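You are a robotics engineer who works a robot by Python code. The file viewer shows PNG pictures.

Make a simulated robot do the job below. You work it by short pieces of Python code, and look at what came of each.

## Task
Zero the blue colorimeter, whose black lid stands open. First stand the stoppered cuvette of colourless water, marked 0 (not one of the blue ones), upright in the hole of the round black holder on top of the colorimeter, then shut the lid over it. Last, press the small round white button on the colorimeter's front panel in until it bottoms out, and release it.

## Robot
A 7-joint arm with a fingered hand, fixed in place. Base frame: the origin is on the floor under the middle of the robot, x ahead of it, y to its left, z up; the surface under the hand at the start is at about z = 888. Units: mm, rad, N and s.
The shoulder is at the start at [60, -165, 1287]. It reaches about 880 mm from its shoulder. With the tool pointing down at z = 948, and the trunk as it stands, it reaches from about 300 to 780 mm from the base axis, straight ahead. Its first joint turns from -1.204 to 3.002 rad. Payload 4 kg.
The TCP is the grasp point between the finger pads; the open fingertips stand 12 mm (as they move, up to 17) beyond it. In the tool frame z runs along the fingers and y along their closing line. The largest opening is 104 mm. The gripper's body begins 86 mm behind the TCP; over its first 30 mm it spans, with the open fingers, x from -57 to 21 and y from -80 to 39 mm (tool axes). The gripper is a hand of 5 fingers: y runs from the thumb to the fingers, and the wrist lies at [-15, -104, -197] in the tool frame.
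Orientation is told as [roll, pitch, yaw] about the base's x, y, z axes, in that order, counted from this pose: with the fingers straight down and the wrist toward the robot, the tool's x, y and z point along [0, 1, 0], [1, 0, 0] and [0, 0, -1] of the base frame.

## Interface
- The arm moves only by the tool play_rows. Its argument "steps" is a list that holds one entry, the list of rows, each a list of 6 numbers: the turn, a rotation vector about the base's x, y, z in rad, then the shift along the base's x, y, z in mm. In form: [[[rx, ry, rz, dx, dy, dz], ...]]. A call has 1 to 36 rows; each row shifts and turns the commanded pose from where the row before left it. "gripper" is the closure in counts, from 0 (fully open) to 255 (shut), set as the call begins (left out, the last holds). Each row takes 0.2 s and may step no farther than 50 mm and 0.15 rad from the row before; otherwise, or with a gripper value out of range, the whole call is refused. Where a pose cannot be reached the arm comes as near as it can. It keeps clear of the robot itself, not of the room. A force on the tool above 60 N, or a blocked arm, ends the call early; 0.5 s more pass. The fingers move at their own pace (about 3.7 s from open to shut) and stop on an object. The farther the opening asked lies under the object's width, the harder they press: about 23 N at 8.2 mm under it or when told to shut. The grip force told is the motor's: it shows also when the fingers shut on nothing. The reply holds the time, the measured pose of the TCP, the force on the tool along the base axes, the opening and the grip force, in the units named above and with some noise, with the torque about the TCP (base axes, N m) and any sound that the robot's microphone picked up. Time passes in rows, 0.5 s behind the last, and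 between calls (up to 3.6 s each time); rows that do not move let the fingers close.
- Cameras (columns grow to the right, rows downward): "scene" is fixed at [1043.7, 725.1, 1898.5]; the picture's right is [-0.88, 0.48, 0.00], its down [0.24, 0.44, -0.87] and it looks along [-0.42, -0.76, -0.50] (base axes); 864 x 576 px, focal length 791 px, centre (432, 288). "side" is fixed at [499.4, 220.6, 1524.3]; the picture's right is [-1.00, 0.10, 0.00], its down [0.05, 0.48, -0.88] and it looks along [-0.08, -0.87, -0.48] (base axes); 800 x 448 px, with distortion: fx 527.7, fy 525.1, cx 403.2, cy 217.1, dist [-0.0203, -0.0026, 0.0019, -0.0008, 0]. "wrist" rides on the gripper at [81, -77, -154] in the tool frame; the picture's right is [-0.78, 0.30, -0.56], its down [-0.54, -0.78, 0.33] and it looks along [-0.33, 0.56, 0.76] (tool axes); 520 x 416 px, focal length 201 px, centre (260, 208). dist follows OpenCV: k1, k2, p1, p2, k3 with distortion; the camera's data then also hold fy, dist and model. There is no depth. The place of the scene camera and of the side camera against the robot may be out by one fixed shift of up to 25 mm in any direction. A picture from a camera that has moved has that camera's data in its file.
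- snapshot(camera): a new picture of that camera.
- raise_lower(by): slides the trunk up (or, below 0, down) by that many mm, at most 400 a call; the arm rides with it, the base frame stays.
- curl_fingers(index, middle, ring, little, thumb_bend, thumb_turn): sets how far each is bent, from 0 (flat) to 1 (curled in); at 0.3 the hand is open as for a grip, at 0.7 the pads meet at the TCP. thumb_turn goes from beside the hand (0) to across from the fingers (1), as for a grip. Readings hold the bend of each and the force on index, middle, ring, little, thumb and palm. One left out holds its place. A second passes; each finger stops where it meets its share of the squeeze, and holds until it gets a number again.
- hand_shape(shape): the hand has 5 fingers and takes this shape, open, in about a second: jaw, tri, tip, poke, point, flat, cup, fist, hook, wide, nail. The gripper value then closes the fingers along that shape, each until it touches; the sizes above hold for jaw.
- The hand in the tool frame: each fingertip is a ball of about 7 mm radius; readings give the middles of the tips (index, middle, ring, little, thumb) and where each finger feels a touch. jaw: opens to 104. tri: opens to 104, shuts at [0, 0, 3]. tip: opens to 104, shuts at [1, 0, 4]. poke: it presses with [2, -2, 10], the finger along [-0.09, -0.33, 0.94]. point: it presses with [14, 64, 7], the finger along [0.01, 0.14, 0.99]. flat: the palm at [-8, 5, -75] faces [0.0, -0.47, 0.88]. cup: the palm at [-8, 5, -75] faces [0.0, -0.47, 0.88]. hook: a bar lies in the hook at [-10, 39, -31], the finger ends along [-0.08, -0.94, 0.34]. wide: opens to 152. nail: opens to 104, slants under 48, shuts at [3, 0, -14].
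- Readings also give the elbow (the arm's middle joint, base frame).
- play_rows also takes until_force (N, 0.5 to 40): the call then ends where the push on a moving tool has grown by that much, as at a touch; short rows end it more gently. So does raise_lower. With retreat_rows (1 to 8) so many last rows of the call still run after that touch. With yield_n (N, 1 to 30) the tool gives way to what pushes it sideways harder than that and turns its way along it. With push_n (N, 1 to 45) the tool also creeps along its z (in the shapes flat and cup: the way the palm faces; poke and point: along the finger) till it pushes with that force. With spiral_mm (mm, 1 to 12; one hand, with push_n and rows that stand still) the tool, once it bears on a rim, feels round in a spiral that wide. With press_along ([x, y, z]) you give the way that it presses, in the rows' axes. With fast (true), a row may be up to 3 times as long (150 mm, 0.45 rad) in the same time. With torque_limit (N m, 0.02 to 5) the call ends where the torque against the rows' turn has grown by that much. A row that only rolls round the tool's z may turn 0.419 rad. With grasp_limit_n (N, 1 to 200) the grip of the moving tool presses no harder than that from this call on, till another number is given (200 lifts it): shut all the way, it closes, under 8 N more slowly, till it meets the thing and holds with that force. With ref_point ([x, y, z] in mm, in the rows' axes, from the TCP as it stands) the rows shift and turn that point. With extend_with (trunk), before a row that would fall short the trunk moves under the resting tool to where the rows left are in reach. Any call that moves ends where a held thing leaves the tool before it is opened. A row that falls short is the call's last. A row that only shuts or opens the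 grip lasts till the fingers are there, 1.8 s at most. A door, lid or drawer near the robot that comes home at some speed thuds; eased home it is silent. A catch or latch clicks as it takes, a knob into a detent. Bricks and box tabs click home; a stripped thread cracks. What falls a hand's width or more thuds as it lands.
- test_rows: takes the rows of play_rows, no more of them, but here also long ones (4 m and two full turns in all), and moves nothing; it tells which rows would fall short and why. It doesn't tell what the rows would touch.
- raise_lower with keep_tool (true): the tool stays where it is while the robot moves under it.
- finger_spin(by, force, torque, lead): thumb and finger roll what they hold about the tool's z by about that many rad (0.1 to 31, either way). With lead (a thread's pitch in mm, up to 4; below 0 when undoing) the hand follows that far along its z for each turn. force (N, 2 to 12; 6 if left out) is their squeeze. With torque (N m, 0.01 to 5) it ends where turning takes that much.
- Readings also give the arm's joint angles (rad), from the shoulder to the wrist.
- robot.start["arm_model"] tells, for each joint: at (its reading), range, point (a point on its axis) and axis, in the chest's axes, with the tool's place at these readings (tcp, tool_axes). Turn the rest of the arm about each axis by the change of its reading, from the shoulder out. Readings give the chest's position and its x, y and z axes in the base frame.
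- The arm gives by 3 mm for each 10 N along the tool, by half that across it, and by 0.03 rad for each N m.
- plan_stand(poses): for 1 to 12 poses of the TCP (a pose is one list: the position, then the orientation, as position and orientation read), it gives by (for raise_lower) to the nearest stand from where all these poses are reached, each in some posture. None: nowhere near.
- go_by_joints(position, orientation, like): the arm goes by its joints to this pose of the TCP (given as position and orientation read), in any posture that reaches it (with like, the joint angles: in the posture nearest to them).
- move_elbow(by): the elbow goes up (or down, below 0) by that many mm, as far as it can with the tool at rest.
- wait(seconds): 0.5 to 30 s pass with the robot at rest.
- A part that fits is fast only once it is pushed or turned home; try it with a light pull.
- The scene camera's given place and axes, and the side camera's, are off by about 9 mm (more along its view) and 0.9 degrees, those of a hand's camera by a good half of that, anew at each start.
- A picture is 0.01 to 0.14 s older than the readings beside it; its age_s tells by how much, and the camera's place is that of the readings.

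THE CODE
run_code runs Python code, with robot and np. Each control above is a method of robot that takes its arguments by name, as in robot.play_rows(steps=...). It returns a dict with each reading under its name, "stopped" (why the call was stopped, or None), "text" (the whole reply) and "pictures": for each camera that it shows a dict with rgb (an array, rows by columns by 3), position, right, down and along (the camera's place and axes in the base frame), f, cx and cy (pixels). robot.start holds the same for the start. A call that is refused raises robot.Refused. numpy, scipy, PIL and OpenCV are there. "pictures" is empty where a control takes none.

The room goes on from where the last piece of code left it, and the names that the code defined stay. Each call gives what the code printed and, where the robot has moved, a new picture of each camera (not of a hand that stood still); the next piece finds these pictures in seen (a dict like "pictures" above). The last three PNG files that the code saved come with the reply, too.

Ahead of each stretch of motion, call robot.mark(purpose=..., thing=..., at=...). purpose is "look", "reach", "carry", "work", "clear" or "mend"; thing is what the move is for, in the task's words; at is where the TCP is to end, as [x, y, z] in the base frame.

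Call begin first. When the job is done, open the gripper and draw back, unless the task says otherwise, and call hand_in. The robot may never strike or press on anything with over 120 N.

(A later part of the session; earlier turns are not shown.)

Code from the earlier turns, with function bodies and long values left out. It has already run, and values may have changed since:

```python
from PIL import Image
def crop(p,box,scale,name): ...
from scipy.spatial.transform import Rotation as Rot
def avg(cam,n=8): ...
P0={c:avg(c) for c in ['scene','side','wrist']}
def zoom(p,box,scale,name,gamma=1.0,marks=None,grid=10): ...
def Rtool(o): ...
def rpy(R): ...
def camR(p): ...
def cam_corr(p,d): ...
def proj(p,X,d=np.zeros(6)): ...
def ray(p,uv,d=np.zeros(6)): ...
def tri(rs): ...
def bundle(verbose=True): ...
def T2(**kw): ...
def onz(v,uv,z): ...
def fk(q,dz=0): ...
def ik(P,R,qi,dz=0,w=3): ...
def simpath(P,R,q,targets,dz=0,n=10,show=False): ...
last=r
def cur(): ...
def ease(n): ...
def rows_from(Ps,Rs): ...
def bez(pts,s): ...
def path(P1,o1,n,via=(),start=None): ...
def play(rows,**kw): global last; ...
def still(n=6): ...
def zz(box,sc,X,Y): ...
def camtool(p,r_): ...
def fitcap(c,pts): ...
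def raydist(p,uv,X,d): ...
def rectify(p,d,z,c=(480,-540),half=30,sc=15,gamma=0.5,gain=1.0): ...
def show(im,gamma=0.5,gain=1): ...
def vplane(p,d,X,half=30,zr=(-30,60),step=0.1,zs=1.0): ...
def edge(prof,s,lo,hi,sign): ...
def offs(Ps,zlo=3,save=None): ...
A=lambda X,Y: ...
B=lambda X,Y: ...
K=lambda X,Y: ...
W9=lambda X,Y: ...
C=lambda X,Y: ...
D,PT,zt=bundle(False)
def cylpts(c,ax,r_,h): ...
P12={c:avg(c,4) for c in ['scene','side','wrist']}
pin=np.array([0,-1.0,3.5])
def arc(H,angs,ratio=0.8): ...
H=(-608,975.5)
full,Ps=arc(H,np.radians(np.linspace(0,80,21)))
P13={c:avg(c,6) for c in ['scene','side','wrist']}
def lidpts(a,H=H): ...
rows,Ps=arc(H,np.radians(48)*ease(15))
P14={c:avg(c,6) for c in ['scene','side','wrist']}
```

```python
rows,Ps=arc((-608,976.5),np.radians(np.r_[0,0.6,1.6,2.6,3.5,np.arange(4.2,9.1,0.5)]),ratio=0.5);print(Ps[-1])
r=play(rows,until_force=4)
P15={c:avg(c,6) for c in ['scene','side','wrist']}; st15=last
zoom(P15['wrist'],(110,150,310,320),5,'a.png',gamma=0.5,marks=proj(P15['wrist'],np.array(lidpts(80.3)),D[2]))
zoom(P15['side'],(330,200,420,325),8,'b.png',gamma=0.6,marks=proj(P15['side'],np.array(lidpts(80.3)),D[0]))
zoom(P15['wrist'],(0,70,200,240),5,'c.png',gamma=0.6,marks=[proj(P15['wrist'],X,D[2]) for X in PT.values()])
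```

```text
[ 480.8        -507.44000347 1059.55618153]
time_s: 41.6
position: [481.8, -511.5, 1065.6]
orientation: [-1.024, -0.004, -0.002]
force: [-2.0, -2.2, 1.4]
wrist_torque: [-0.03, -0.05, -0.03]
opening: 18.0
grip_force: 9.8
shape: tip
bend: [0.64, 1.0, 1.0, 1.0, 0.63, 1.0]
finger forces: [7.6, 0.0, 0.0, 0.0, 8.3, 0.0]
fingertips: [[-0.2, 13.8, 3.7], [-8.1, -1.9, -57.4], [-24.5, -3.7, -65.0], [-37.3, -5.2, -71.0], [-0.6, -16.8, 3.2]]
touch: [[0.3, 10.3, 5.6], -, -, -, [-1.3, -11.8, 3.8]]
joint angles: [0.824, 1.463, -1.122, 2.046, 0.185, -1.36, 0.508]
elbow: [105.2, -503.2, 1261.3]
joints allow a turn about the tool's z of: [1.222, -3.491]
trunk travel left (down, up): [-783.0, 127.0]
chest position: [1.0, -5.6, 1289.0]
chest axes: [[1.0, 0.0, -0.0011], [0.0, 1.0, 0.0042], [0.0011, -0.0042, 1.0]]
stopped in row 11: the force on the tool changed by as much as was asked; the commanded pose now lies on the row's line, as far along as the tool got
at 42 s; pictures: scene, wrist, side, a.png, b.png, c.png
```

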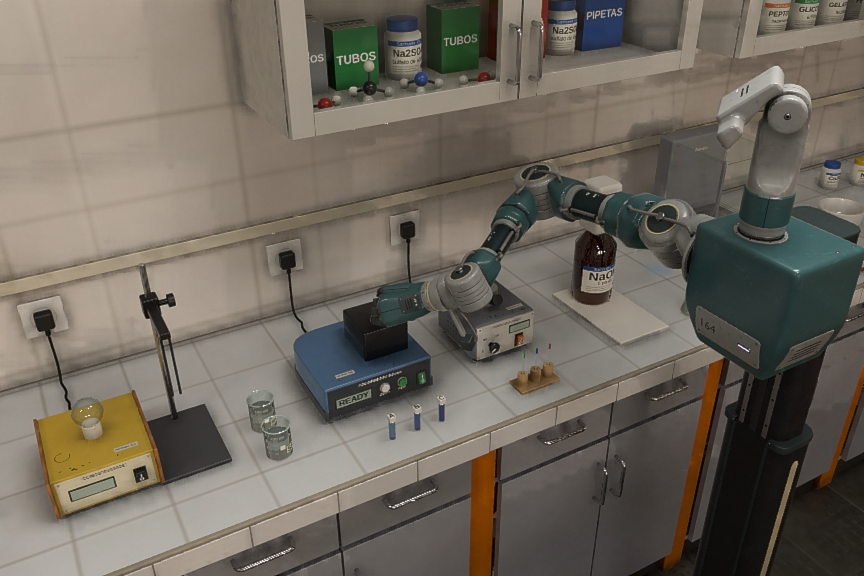

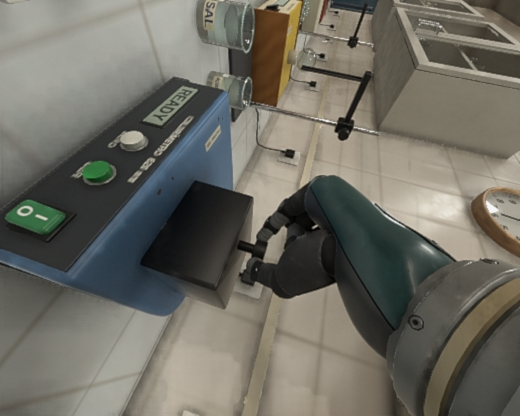

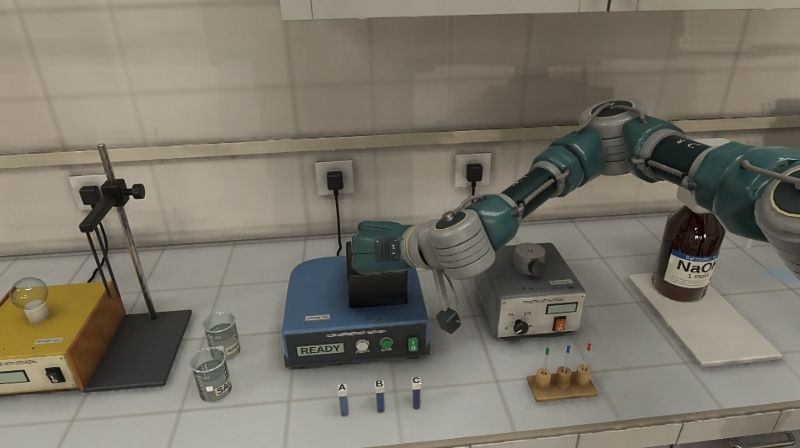

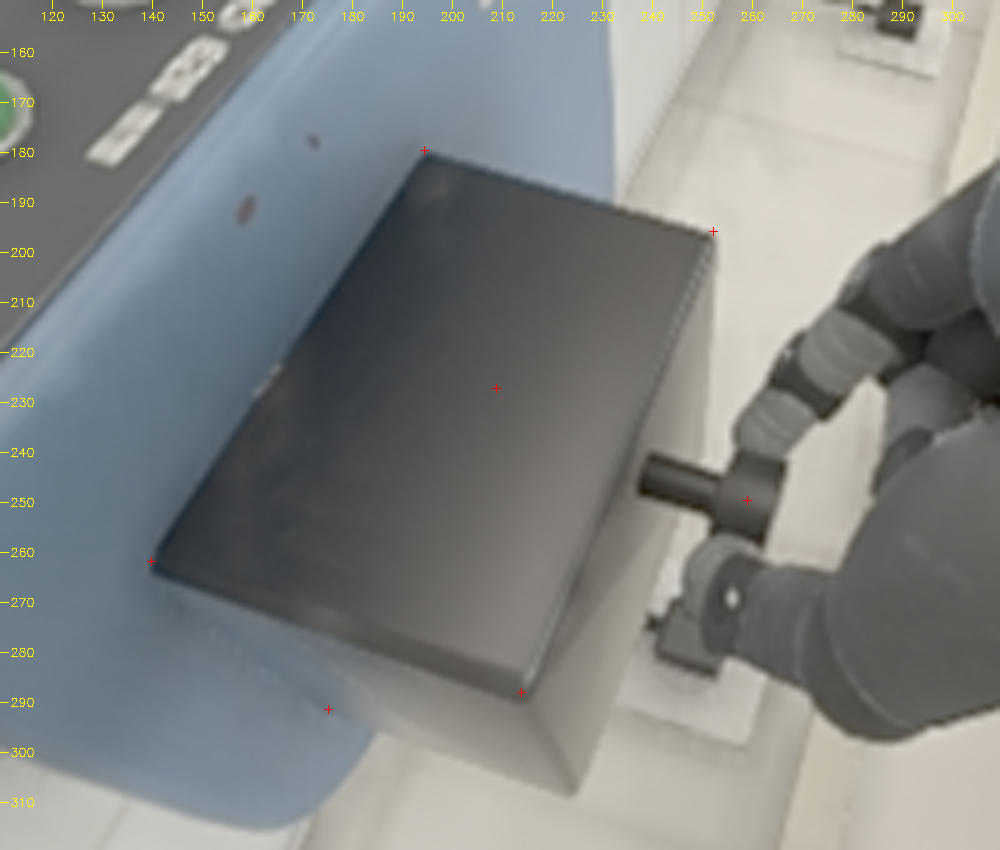

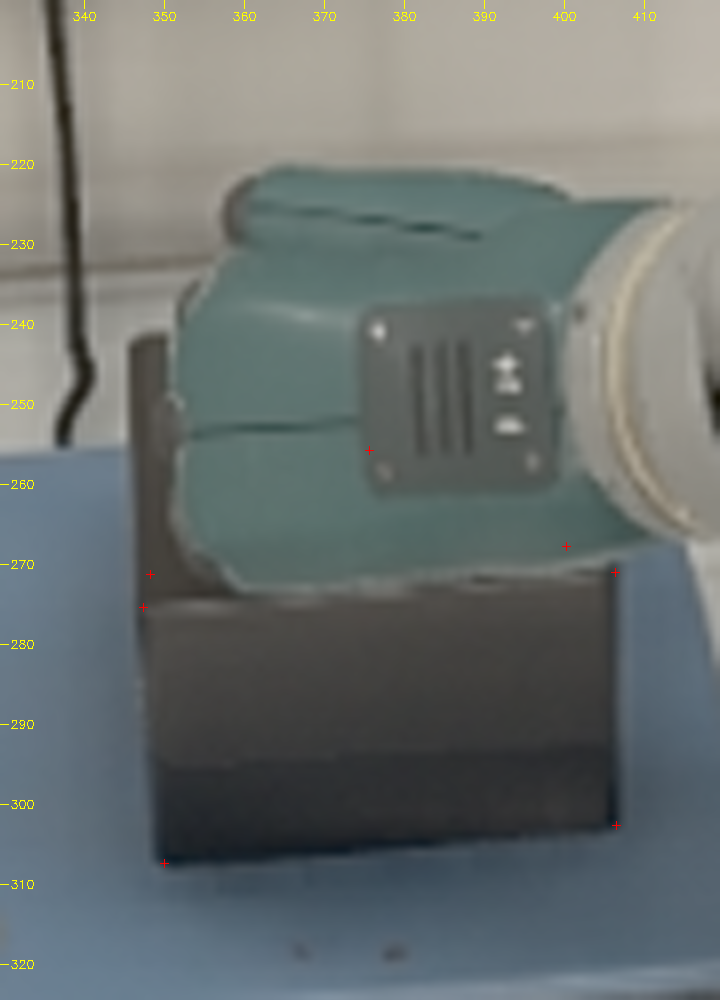

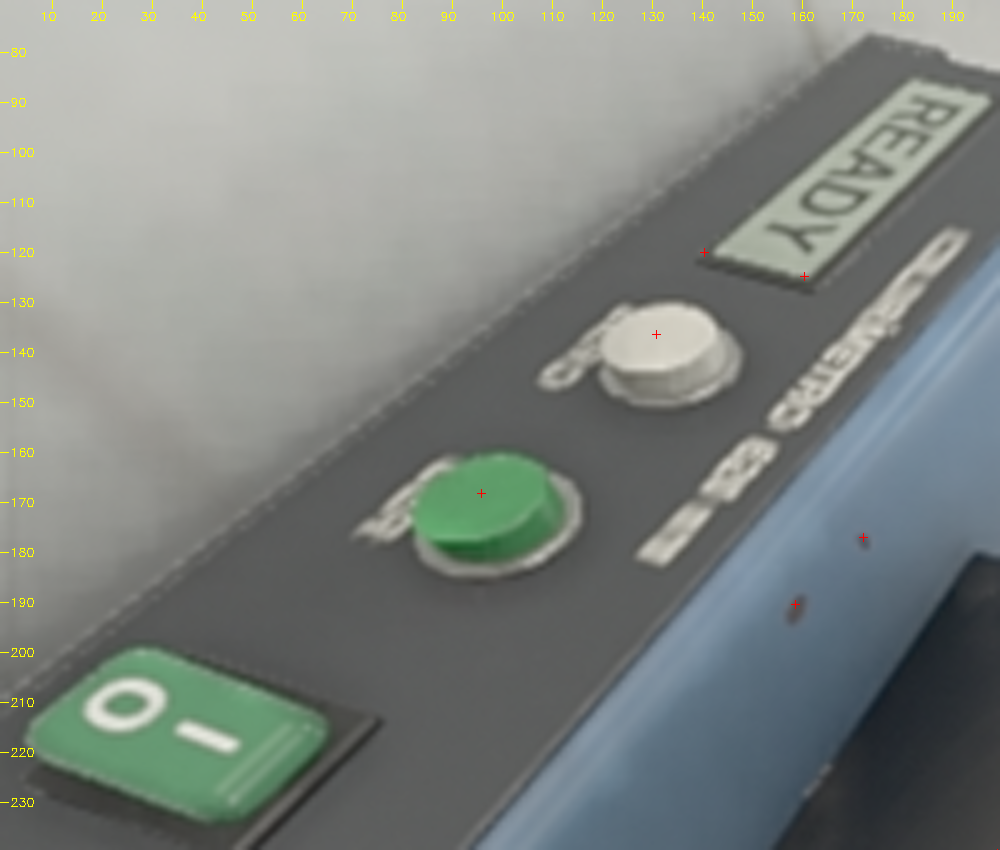

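```python
robot.mark(purpose='clear',thing='black lid',at=[490,-440,1072])
rows=[[0]*6]*3+path([490,-440,1072],[-1.0,0,0.04],7,via=[[481.8,-475,1082]])
r=play(rows,gripper=160)
robot.mark(purpose='reach',thing='small round white button',at=[512,-425,936])
last=robot.hand_shape(shape='poke');print(last['text'])
P16={c:avg(c,6) for c in ['scene','side','wrist']}; st16=last
T,R=cur(); ftw=[T+R@np.array(f) for f in last['fingertips']]
zoom(P16['wrist'],(215,165,365,315),6,'a.png',gamma=0.5,marks=[proj(P16['wrist'],X,D[2]) for X in ftw])
zoom(P16['scene'],(330,275,450,385),8,'c.png',gamma=0.6,marks=proj(P16['scene'],np.array(lidpts(80.3)),D[1]))
```

```text
time_s: 45.6
position: [489.2, -441.2, 1072.1]
orientation: [-1.0, 0.001, 0.035]
force: [-0.1, 1.0, 0.0]
wrist_torque: [-0.04, 0.02, -0.02]
opening: 38.8
grip_force: 0.0
shape: tip
bend: [0.55, 0.93, 0.95, 0.96, 0.55, 1.0]
finger forces: [0.1, 0.0, 0.0, 0.1, 0.0, 0.0]
fingertips: [[-0.7, 27.3, 3.6], [-9.0, -3.5, -46.8], [-26.3, -6.7, -55.8], [-36.1, -9.0, -62.7], [-0.2, -27.4, 2.8]]
joint angles: [0.848, 1.337, -1.093, 2.143, 0.187, -1.539, 0.471]
elbow: [137.7, -490.8, 1232.2]
joints allow a turn about the tool's z of: [3.665, -3.316]
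trunk travel left (down, up): [-783.0, 127.0]
chest position: [2.0, -4.7, 1288.6]
chest axes: [[1.0, 0.0, -0.0016], [0.0, 1.0, 0.0037], [0.0016, -0.0037, 1.0]]
time_s: 47.2
position: [489.1, -441.2, 1072.3]
orientation: [-1.0, -0.001, 0.035]
force: [-0.3, -0.2, -0.1]
wrist_torque: [-0.02, 0.0, 0.03]
opening: 0.1
grip_force: 0.0
shape: poke
bend: [0.68, 0.9, 0.93, 0.92, 1.0, 0.94]
finger forces: [0.0, 0.0, 0.0, 0.0, 0.0, 0.0]
fingertips: [[2.0, 4.3, 3.9], [-9.3, -3.8, -41.6], [-25.0, -6.6, -51.3], [-38.6, -7.6, -55.4], [10.9, -0.9, -37.0]]
joint angles: [0.848, 1.339, -1.093, 2.143, 0.187, -1.539, 0.471]
elbow: [137.7, -490.8, 1232.2]
trunk travel left (down, up): [-783.0, 127.0]
chest position: [1.9, -4.7, 1288.7]
chest axes: [[1.0, 0.0, -0.0016], [0.0, 1.0, 0.0037], [0.0016, -0.0037, 1.0]]
at 47 s; pictures: scene, wrist, side, a.png, c.png
```

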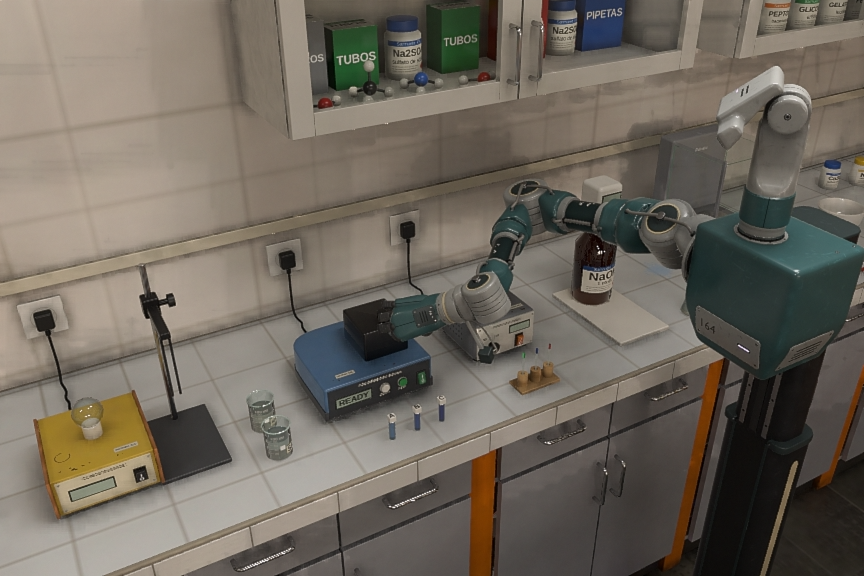

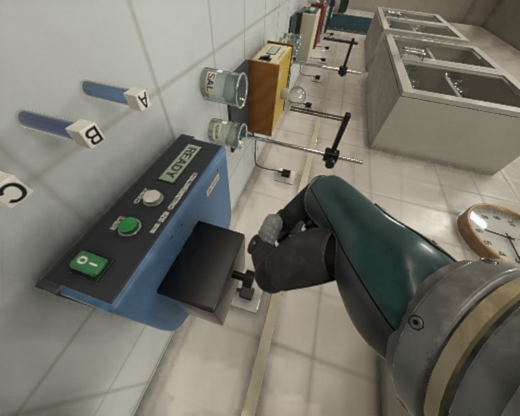

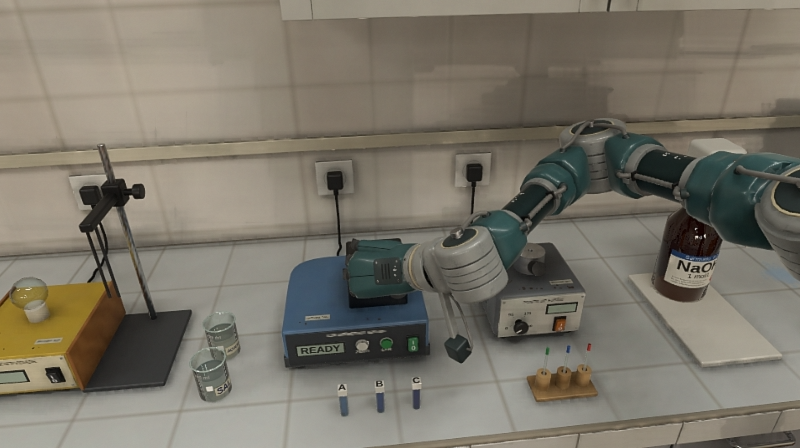

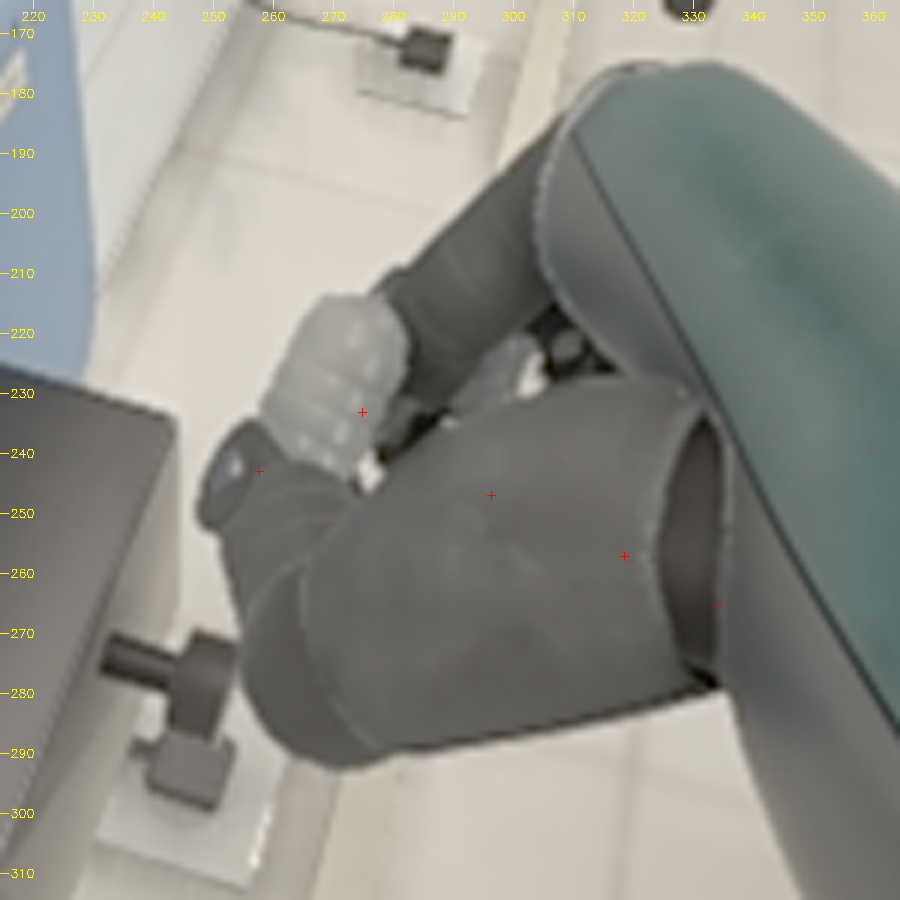

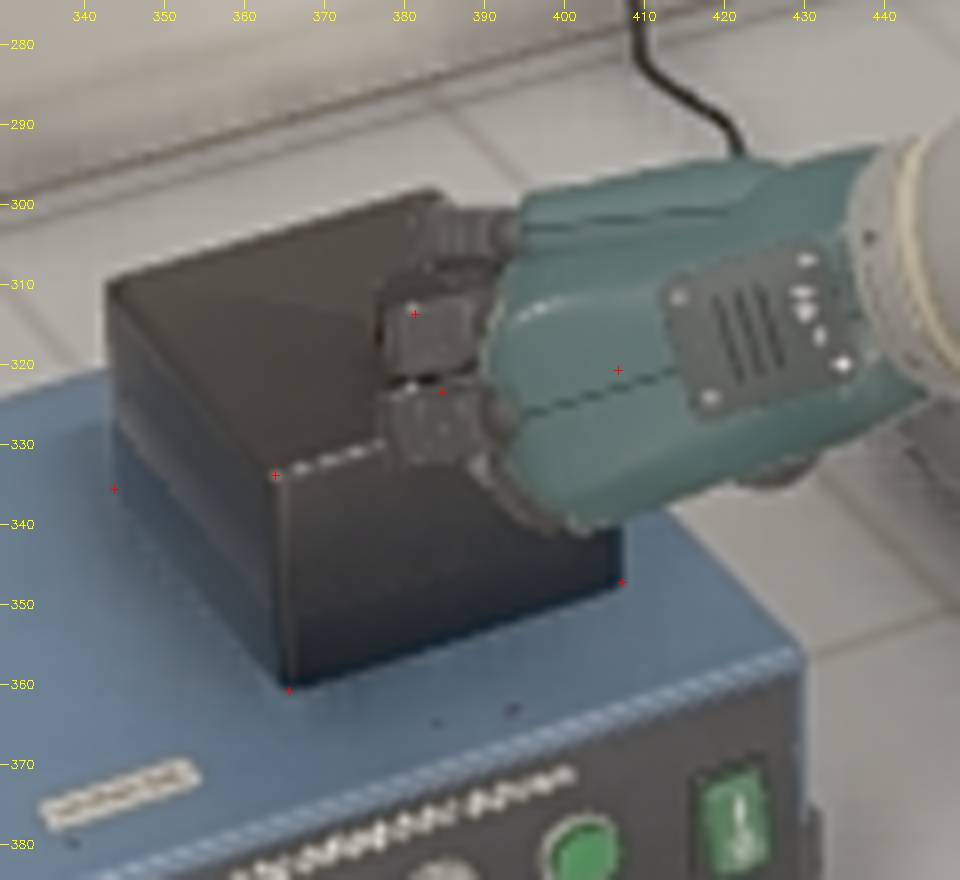

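```python
OB=[-0.92,0,0.2];RB=Rtool(OB)
tip=np.array([2.0,4.3,3.9])
btn=PT['white']
tg=btn+[0,17,0.5]-RB@tip
for n,p in dict(iMCP=(24,30,-80),tMP=(28,-40,-55),tb=(30,-25,-100),fl=(23,-60,-140),cam=(81,-77,-154),ring=(-26,5,-33),lit=(-40,0,-42)).items(): print(n,(tg+RB@np.array(p)).round(0))
T,R=cur();simpath(T,R,np.array(last['joint angles']),[(tg.round(0),OB)])
rows=path(tg,OB,11,via=[[503,-418,1045],[tg[0],-419,975]])
print((T+np.cumsum(np.array(rows)[:,3:],0)).round(0))
t=robot.test_rows(steps=[rows+[[0,0,0,0,-22,0]]])['text'];print(t)
if 'every row is in reach' in t:
    r=play(rows)
    P17={c:avg(c,6) for c in ['scene','side','wrist']}; st17=last
    T,R=cur(); ftw=[T+R@np.array(f) for f in last['fingertips']];print(ftw[0],camtool(P17['wrist'],last)[0])
    zoom(P17['wrist'],(190,180,320,310),7,'a.png',gamma=0.6,marks=[proj(P17['wrist'],X,D[2]) for X in [ftw[0],btn,PT['green'],PT['dispTR'],PT['dispBR']]])
    zoom(P17['scene'],(340,330,480,450),7,'c.png',gamma=0.6)
```

```text
iMCP [ 521. -342.  969.]
tMP [ 456. -373.  951.]
tb [ 463. -334.  976.]
fl [ 424. -314. 1006.]
cam [ 398. -272.  968.]
ring [ 510. -413.  980.]
lit [ 505. -416.  997.]
[ 507. -425.  939.] [-0.92, 0, 0.2] q [ 0.67  1.25 -1.22  1.94 -0.03 -1.19  0.66] err 0.0 elbow [ 142. -482. 1195.] wrist [ 375. -301. 1070.]
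[[ 490. -440. 1071.]
 [ 492. -436. 1065.]
 [ 495. -431. 1055.]
 [ 499. -427. 1039.]
 [ 502. -423. 1020.]
 [ 505. -421.  998.]
 [ 506. -421.  978.]
 [ 507. -422.  961.]
 [ 507. -423.  949.]
 [ 507. -424.  942.]
 [ 507. -425.  939.]]
every row is in reach
fingertips at the last pose, as now bent (base frame): [[511.0, -446.0, 934.0], [497.0, -418.0, 971.0], [495.0, -421.0, 990.0], [495.0, -426.0, 1002.0], [499.0, -411.0, 953.0]]
time_s: 49.7
position: [505.9, -422.3, 939.0]
orientation: [-0.917, 0.007, 0.198]
force: [-0.4, 0.0, -0.4]
wrist_torque: [0.03, -0.01, -0.01]
opening: 0.1
grip_force: 0.1
shape: poke
bend: [0.71, 0.93, 0.95, 0.96, 1.0, 1.0]
finger forces: [0.0, 0.0, 0.0, 0.0, 0.0, 0.0]
fingertips: [[2.0, 0.2, 2.8], [-9.2, -2.9, -47.1], [-25.4, -6.1, -55.9], [-37.6, -9.6, -61.8], [6.0, -3.1, -41.5]]
joint angles: [0.681, 1.253, -1.229, 1.957, -0.024, -1.216, 0.656]
elbow: [143.1, -482.4, 1194.6]
joints allow a turn about the tool's z of: [3.491, -4.014]
trunk travel left (down, up): [-783.0, 127.0]
chest position: [2.1, -4.7, 1288.6]
chest axes: [[1.0, 0.0, -0.0017], [0.0, 1.0, 0.0037], [0.0017, -0.0037, 1.0]]
[ 506.27142798 -423.25170854  935.70814762] [  80.04793811  -76.97975672 -152.09094207]
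at 50 s; pictures: scene, wrist, side, a.png, c.png
```

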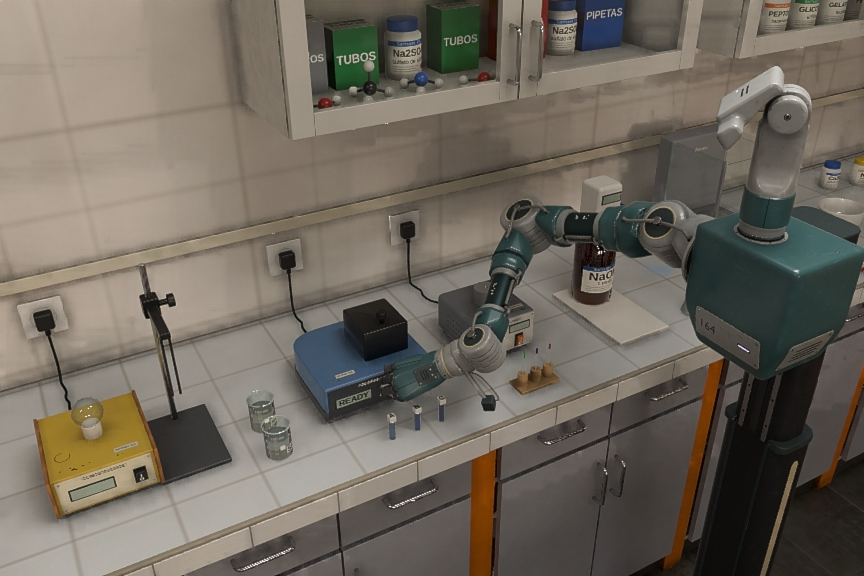

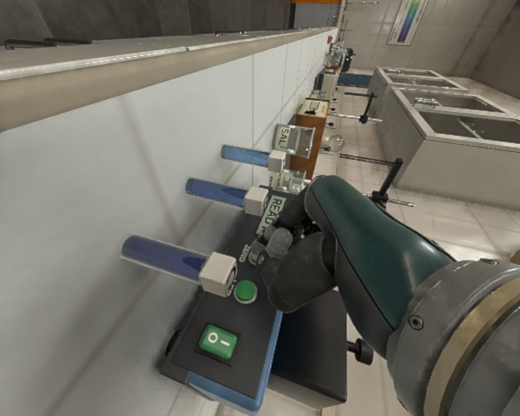

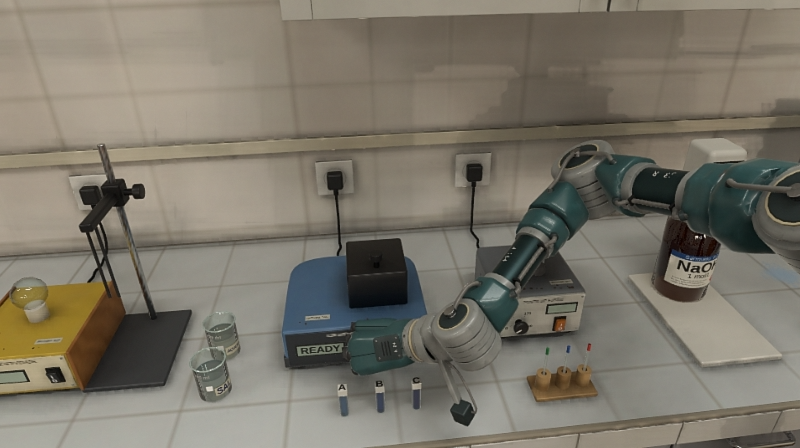

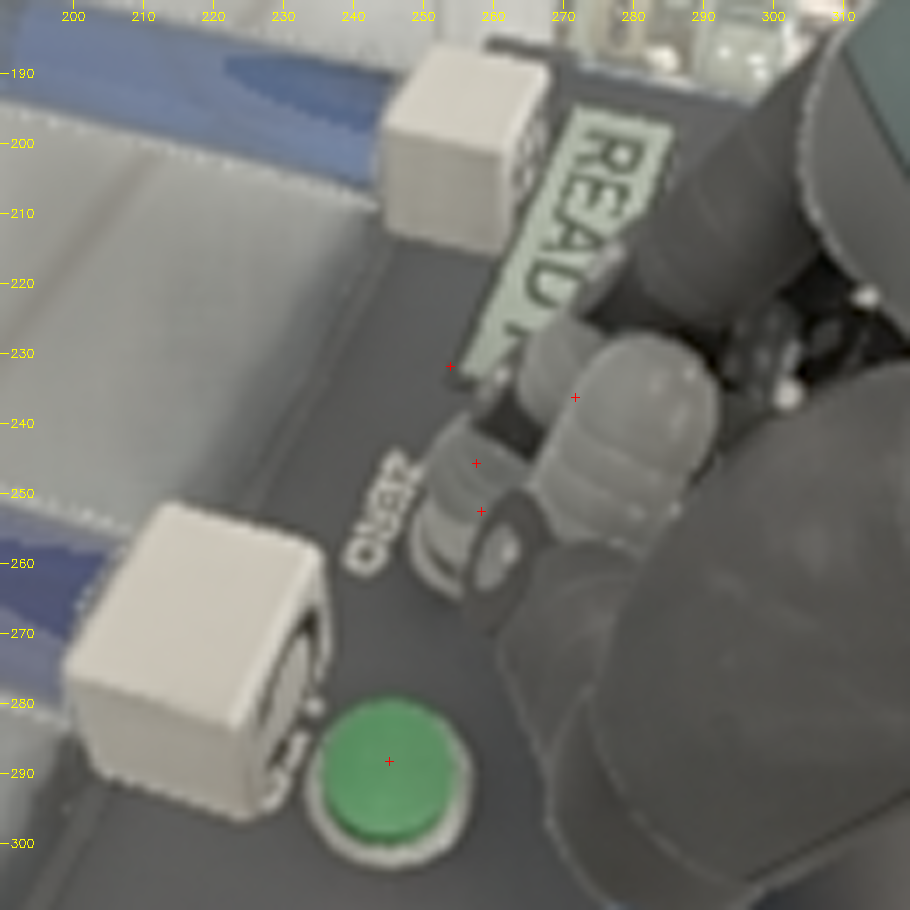

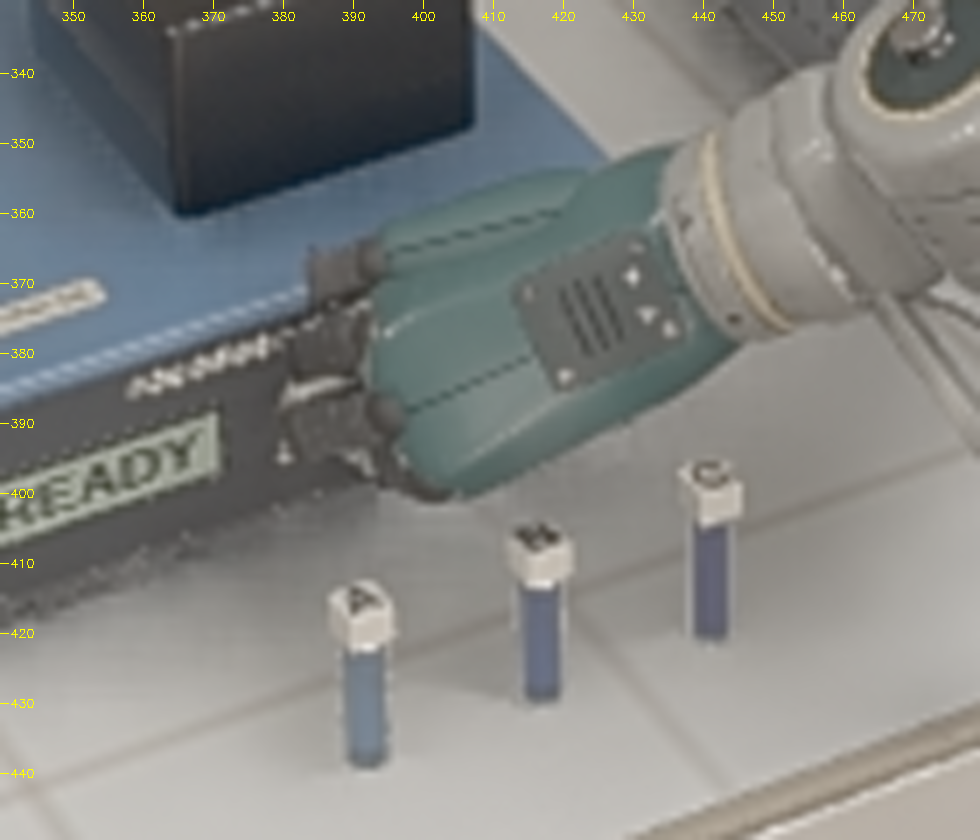

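```python
robot.mark(purpose='work',thing='small round white button',at=[511.3,-441,938.5])
rows=[[0,0,0,1.8,-2,-0.1],[0,0,0,2.2,-3.5,-0.2],[0,0,0,1.4,-3,-0.2],[0,0,0,0,-2,0]]+[[0,0,0,0,-1,0]]*17
r=play(rows,until_force=8)
P18={c:avg(c,6) for c in ['scene','side','wrist']}; st18=last
T,R=cur(); ftw=[T+R@np.array(f) for f in last['fingertips']];print(ftw[0],camtool(P18['wrist'],last)[0])
zoom(P18['wrist'],(190,180,320,310),7,'a.png',gamma=0.6,marks=[proj(P18['wrist'],X,D[2]) for X in [ftw[0],btn,PT['green'],PT['dispTR'],PT['dispBR']]])
zoom(P18['side'],(280,300,440,425),6,'c.png',gamma=0.8)
```

```text
time_s: 52.9
position: [512.6, -435.1, 938.8]
orientation: [-0.909, 0.007, 0.207]
force: [-0.7, 3.2, 0.2]
wrist_torque: [0.02, 0.0, -0.01]
opening: 0.1
grip_force: 0.1
shape: poke
bend: [0.71, 0.93, 0.95, 0.96, 1.0, 1.0]
finger forces: [3.4, 0.0, 0.0, 0.1, 0.0, 0.0]
fingertips: [[2.4, 1.3, 3.0], [-9.2, -2.9, -47.1], [-25.4, -6.1, -55.9], [-37.6, -9.6, -61.8], [6.0, -3.1, -41.5]]
touch: [[-2.9, 2.5, 10.4], -, -, -, -]
joint angles: [0.679, 1.267, -1.218, 1.923, -0.01, -1.161, 0.649]
elbow: [138.2, -482.5, 1201.2]
joints allow a turn about the tool's z of: [3.491, -4.014]
trunk travel left (down, up): [-783.0, 127.0]
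chest position: [2.2, -3.3, 1288.1]
chest axes: [[1.0, -0.0005, -0.0015], [0.0005, 1.0, 0.003], [0.0015, -0.003, 1.0]]
heard: click
stopped in row 13: the force on the tool changed by as much as was asked; the commanded pose now lies on the row's line, as far along as the tool got
[ 514.02990034 -435.71094741  935.05405175] [  80.9123859   -77.16656289 -152.13374832]
at 53 s; pictures: scene, wrist, side, a.png, c.png
```

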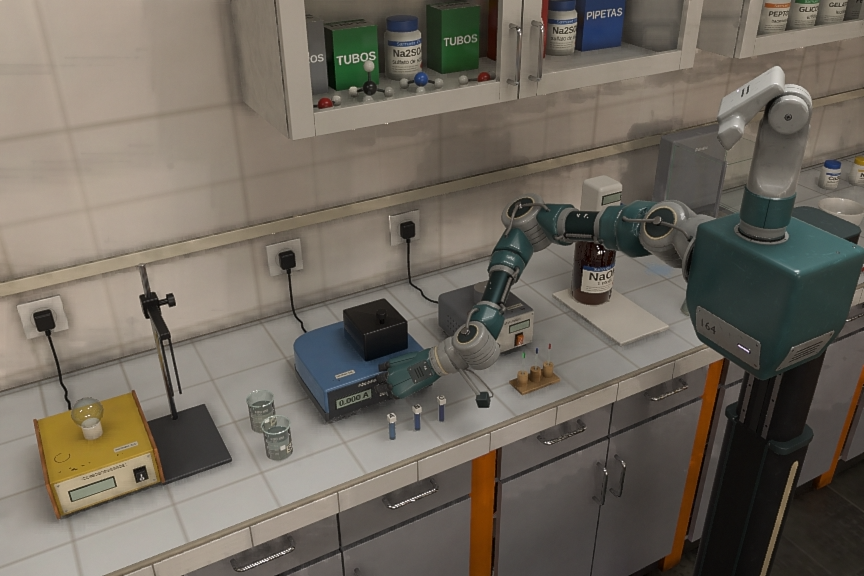

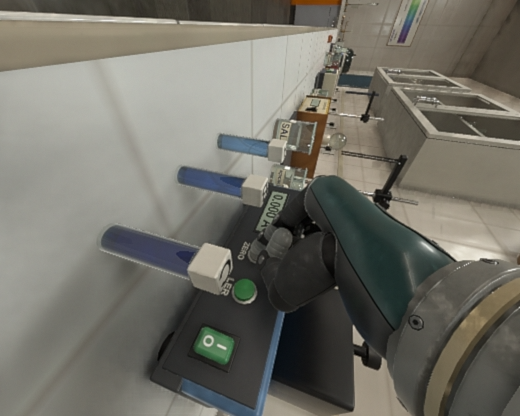

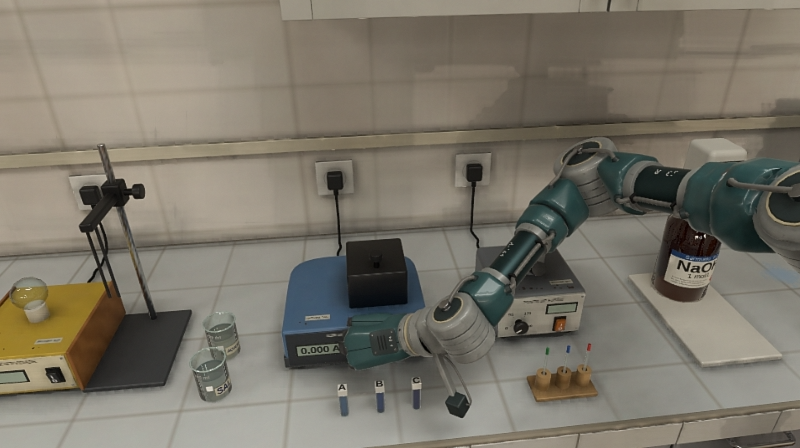

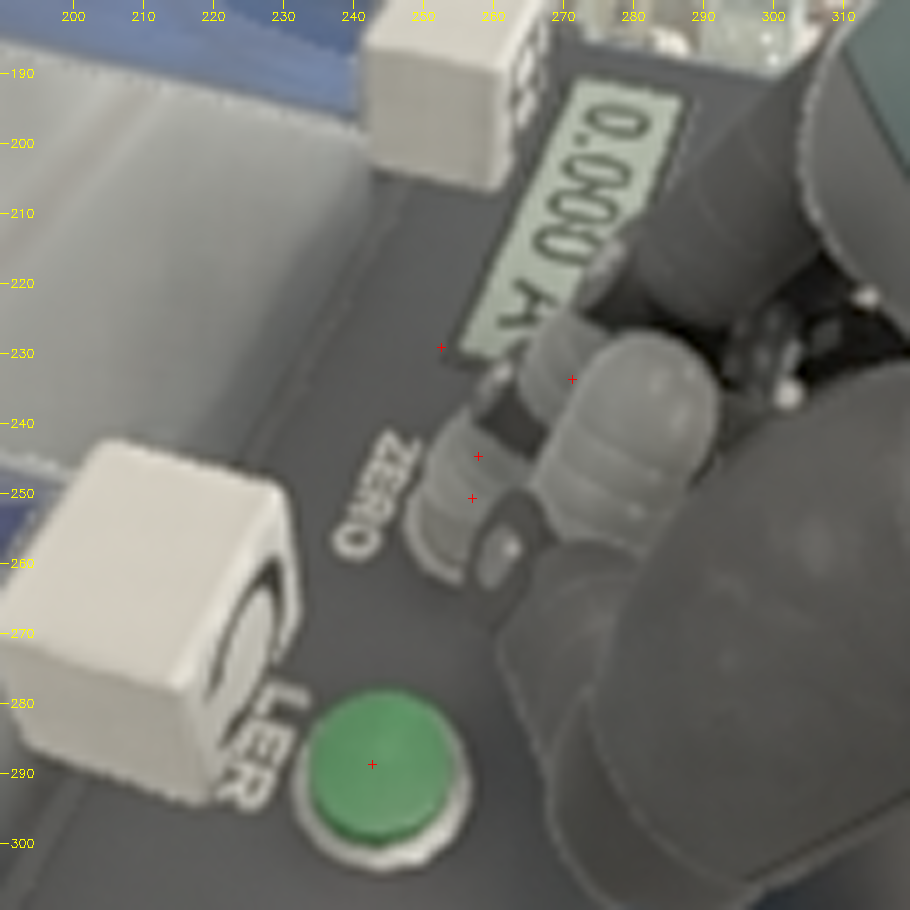

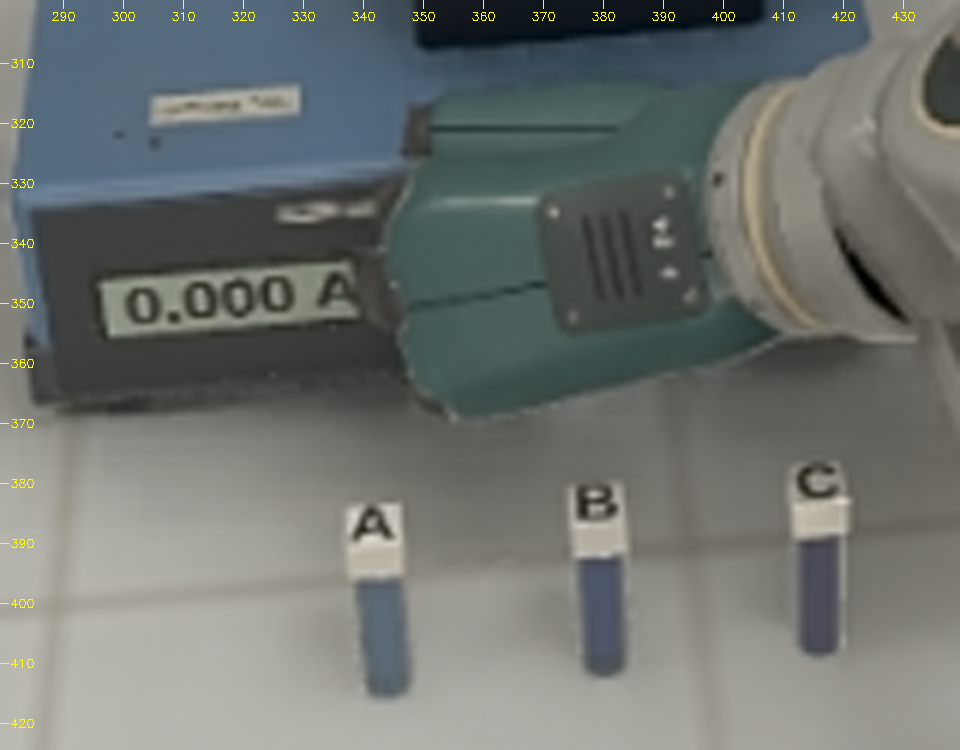

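```python
robot.mark(purpose='clear',thing='small round white button',at=[440,-400,1160])
T,R=cur()
rows=[[0,0,0,0,2,0],[0,0,0,0,5,0.3],[0,0,0,0,4,3],[0,0,0,0,3,9]]
Ps=T+np.array(rows)[:,3:].sum(0)
end=np.array([440,-400,1160.]);R1=Rtool([-0.5,0,0]);rv=Rot.from_matrix(R1@R.T).as_rotvec()
ss=ease(13)[2:];ss=(ss-ss[0])/(1-ss[0])
rows+=rows_from([bez([Ps,Ps+[0,18,110],end],s) for s in ss],[Rot.from_rotvec(rv*s**2).as_matrix()@R for s in ss])
print((T+np.cumsum(np.array(rows)[:,3:],0)).round(0))
t=robot.test_rows(steps=[rows])['text'];print(t)
if 'every row is in reach' in t:
    r=play(rows,gripper=0)
    last=robot.hand_shape(shape='jaw');print(last['text'])
    P19={c:avg(c,8) for c in ['scene','side','wrist']}
    zoom(P19['side'],(270,220,450,430),5,'a.png',gamma=0.7,marks=proj(P19['side'],np.array(lidpts(80.3))[:4],D[0]))
    zoom(P19['scene'],(280,280,460,460),5,'b.png',gamma=0.7)
    d=np.abs(P19['side']['rgbf']/P19['side']['rgbf'][300:].mean()-P0['side']['rgbf']/P0['side']['rgbf'][300:].mean()).mean(2)
    Image.fromarray(np.clip(d*500,0,255).astype(np.uint8)).save('c.png')
```

```text
[[ 513. -433.  939.]
 [ 513. -428.  939.]
 [ 513. -424.  942.]
 [ 513. -421.  951.]
 [ 512. -419.  967.]
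 [ 511. -415.  988.]
 [ 507. -412. 1012.]
 [ 501. -409. 1039.]
 [ 492. -406. 1065.]
 [ 481. -404. 1091.]
 [ 469. -402. 1114.]
 [ 458. -401. 1133.]
 [ 449. -400. 1148.]
 [ 442. -400. 1157.]
 [ 440. -400. 1160.]]
every row is in reach
fingertips at the last pose, as now bent (base frame): [[441.0, -401.0, 1156.0], [437.0, -386.0, 1204.0], [433.0, -396.0, 1219.0], [431.0, -403.0, 1231.0], [437.0, -376.0, 1192.0]]
time_s: 56.4
position: [439.2, -401.1, 1158.3]
orientation: [-0.512, -0.003, -0.001]
force: [-0.2, 0.4, -0.1]
wrist_torque: [-0.01, 0.06, 0.01]
opening: 0.1
grip_force: 0.0
shape: poke
bend: [0.71, 0.93, 0.95, 0.96, 1.0, 1.0]
finger forces: [0.0, 0.0, 0.1, 0.0, 0.0, 0.0]
fingertips: [[2.4, 1.3, 3.0], [-9.2, -2.9, -47.1], [-25.4, -6.1, -55.9], [-37.6, -9.6, -61.8], [6.0, -3.1, -41.5]]
joint angles: [1.007, 1.569, -0.819, 2.271, 0.92, -1.473, 0.517]
elbow: [81.6, -503.6, 1291.4]
joints allow a turn about the tool's z of: [0.698, -3.316]
trunk travel left (down, up): [-783.0, 127.0]
chest position: [2.1, -5.2, 1288.0]
chest axes: [[1.0, 0.0, -0.0012], [0.0, 1.0, 0.0038], [0.0012, -0.0038, 1.0]]
time_s: 57.3
position: [439.1, -400.7, 1158.5]
orientation: [-0.512, -0.001, -0.001]
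force: [-0.2, -0.1, -0.3]
wrist_torque: [-0.02, 0.0, -0.02]
opening: 91.4
grip_force: 0.1
shape: jaw
bend: [0.32, 0.36, 0.35, 0.4, 0.36, 0.98]
finger forces: [0.1, 0.0, 0.1, 0.0, 0.1, 0.0]
fingertips: [[5.4, 57.7, 3.3], [-10.9, 51.5, 3.8], [-27.3, 52.0, 1.5], [-43.1, 48.9, -15.0], [0.0, -55.8, 2.3]]
joint angles: [1.007, 1.567, -0.819, 2.272, 0.922, -1.477, 0.517]
elbow: [80.9, -506.6, 1294.4]
trunk travel left (down, up): [-783.0, 127.0]
chest position: [2.2, -5.2, 1288.0]
chest axes: [[1.0, 0.0, -0.0012], [0.0, 1.0, 0.0038], [0.0012, -0.0038, 1.0]]
at 63 s; pictures: scene, wrist, side, a.png, b.png, c.png
```

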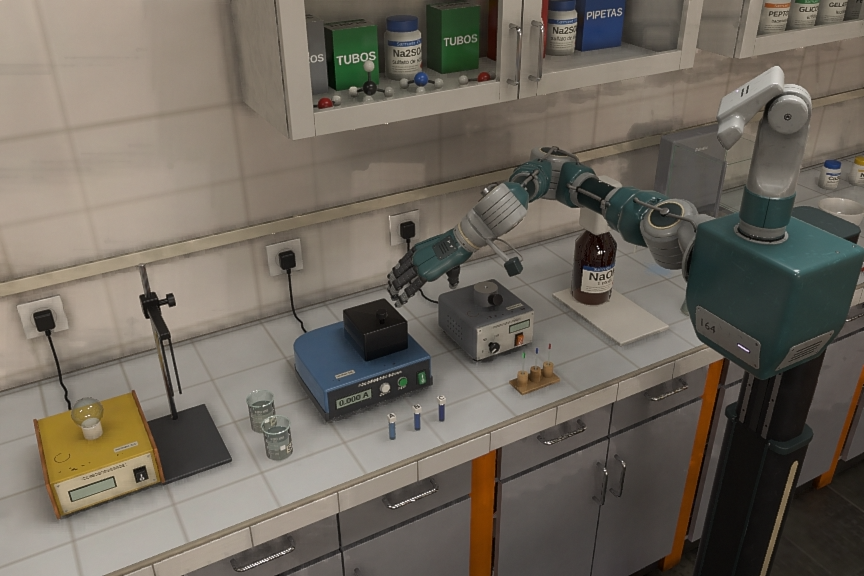

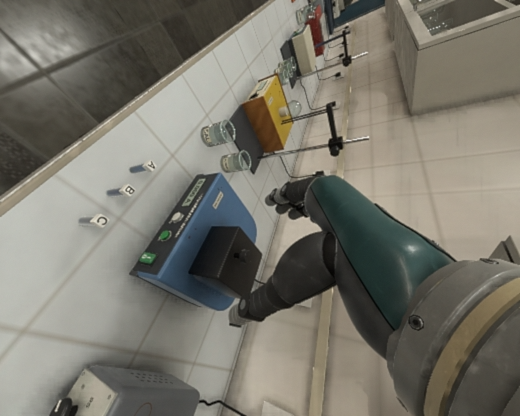

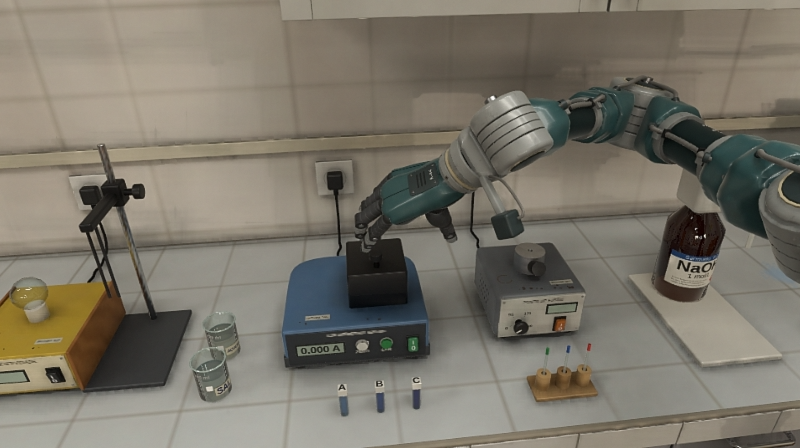

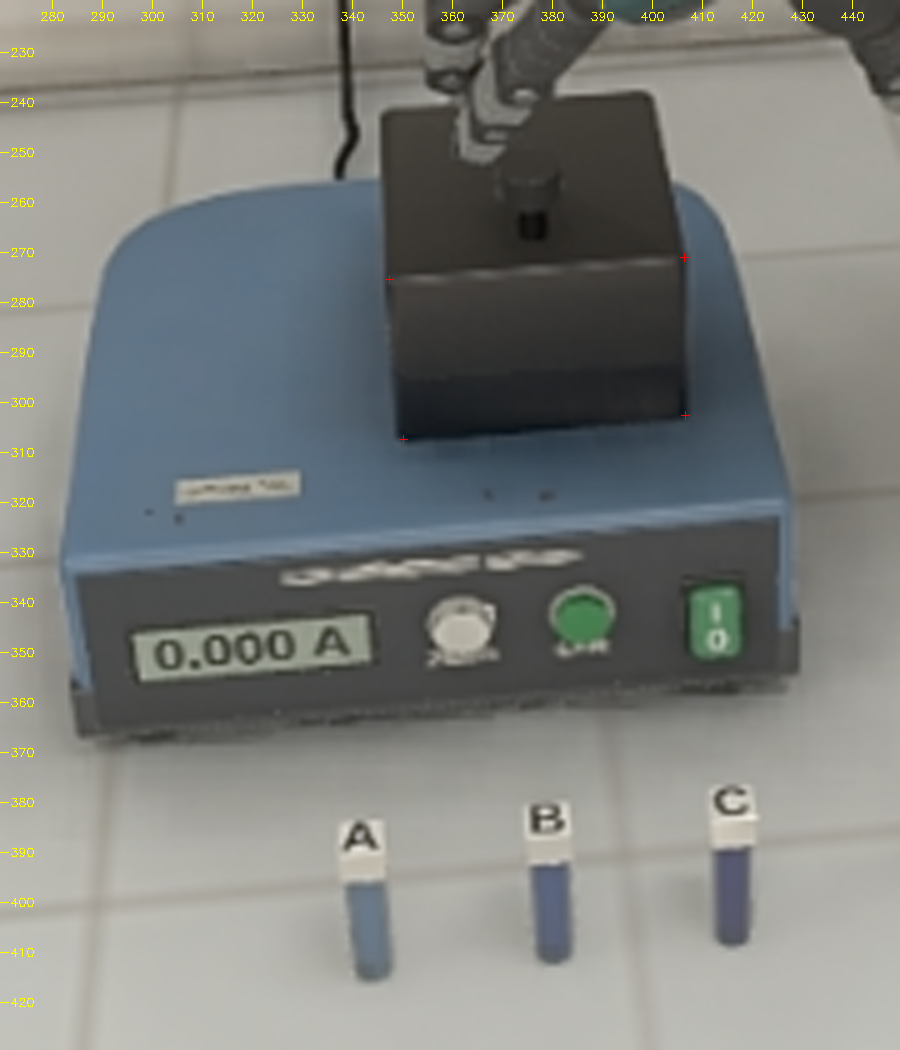

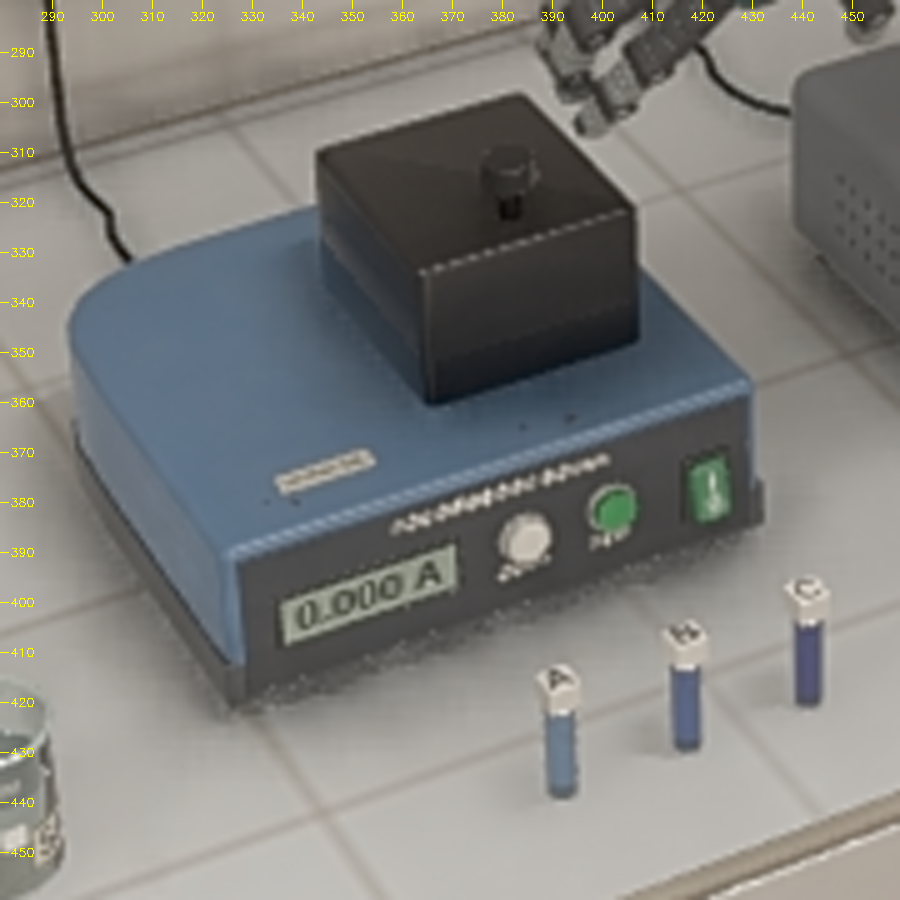

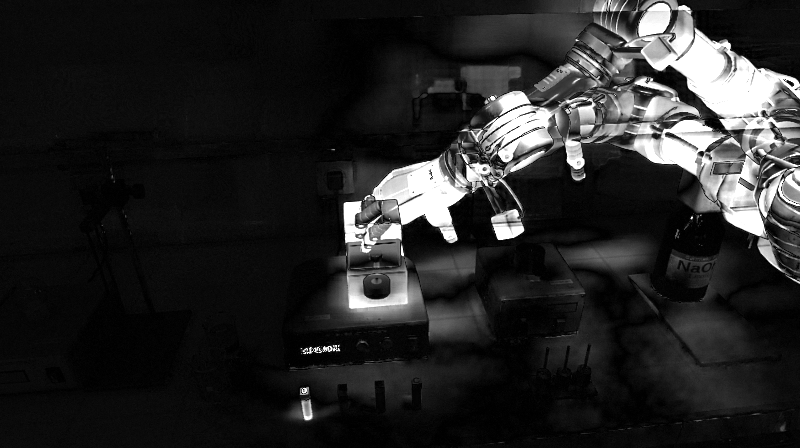

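Request:
hand_in()

```text
Handed in.
```

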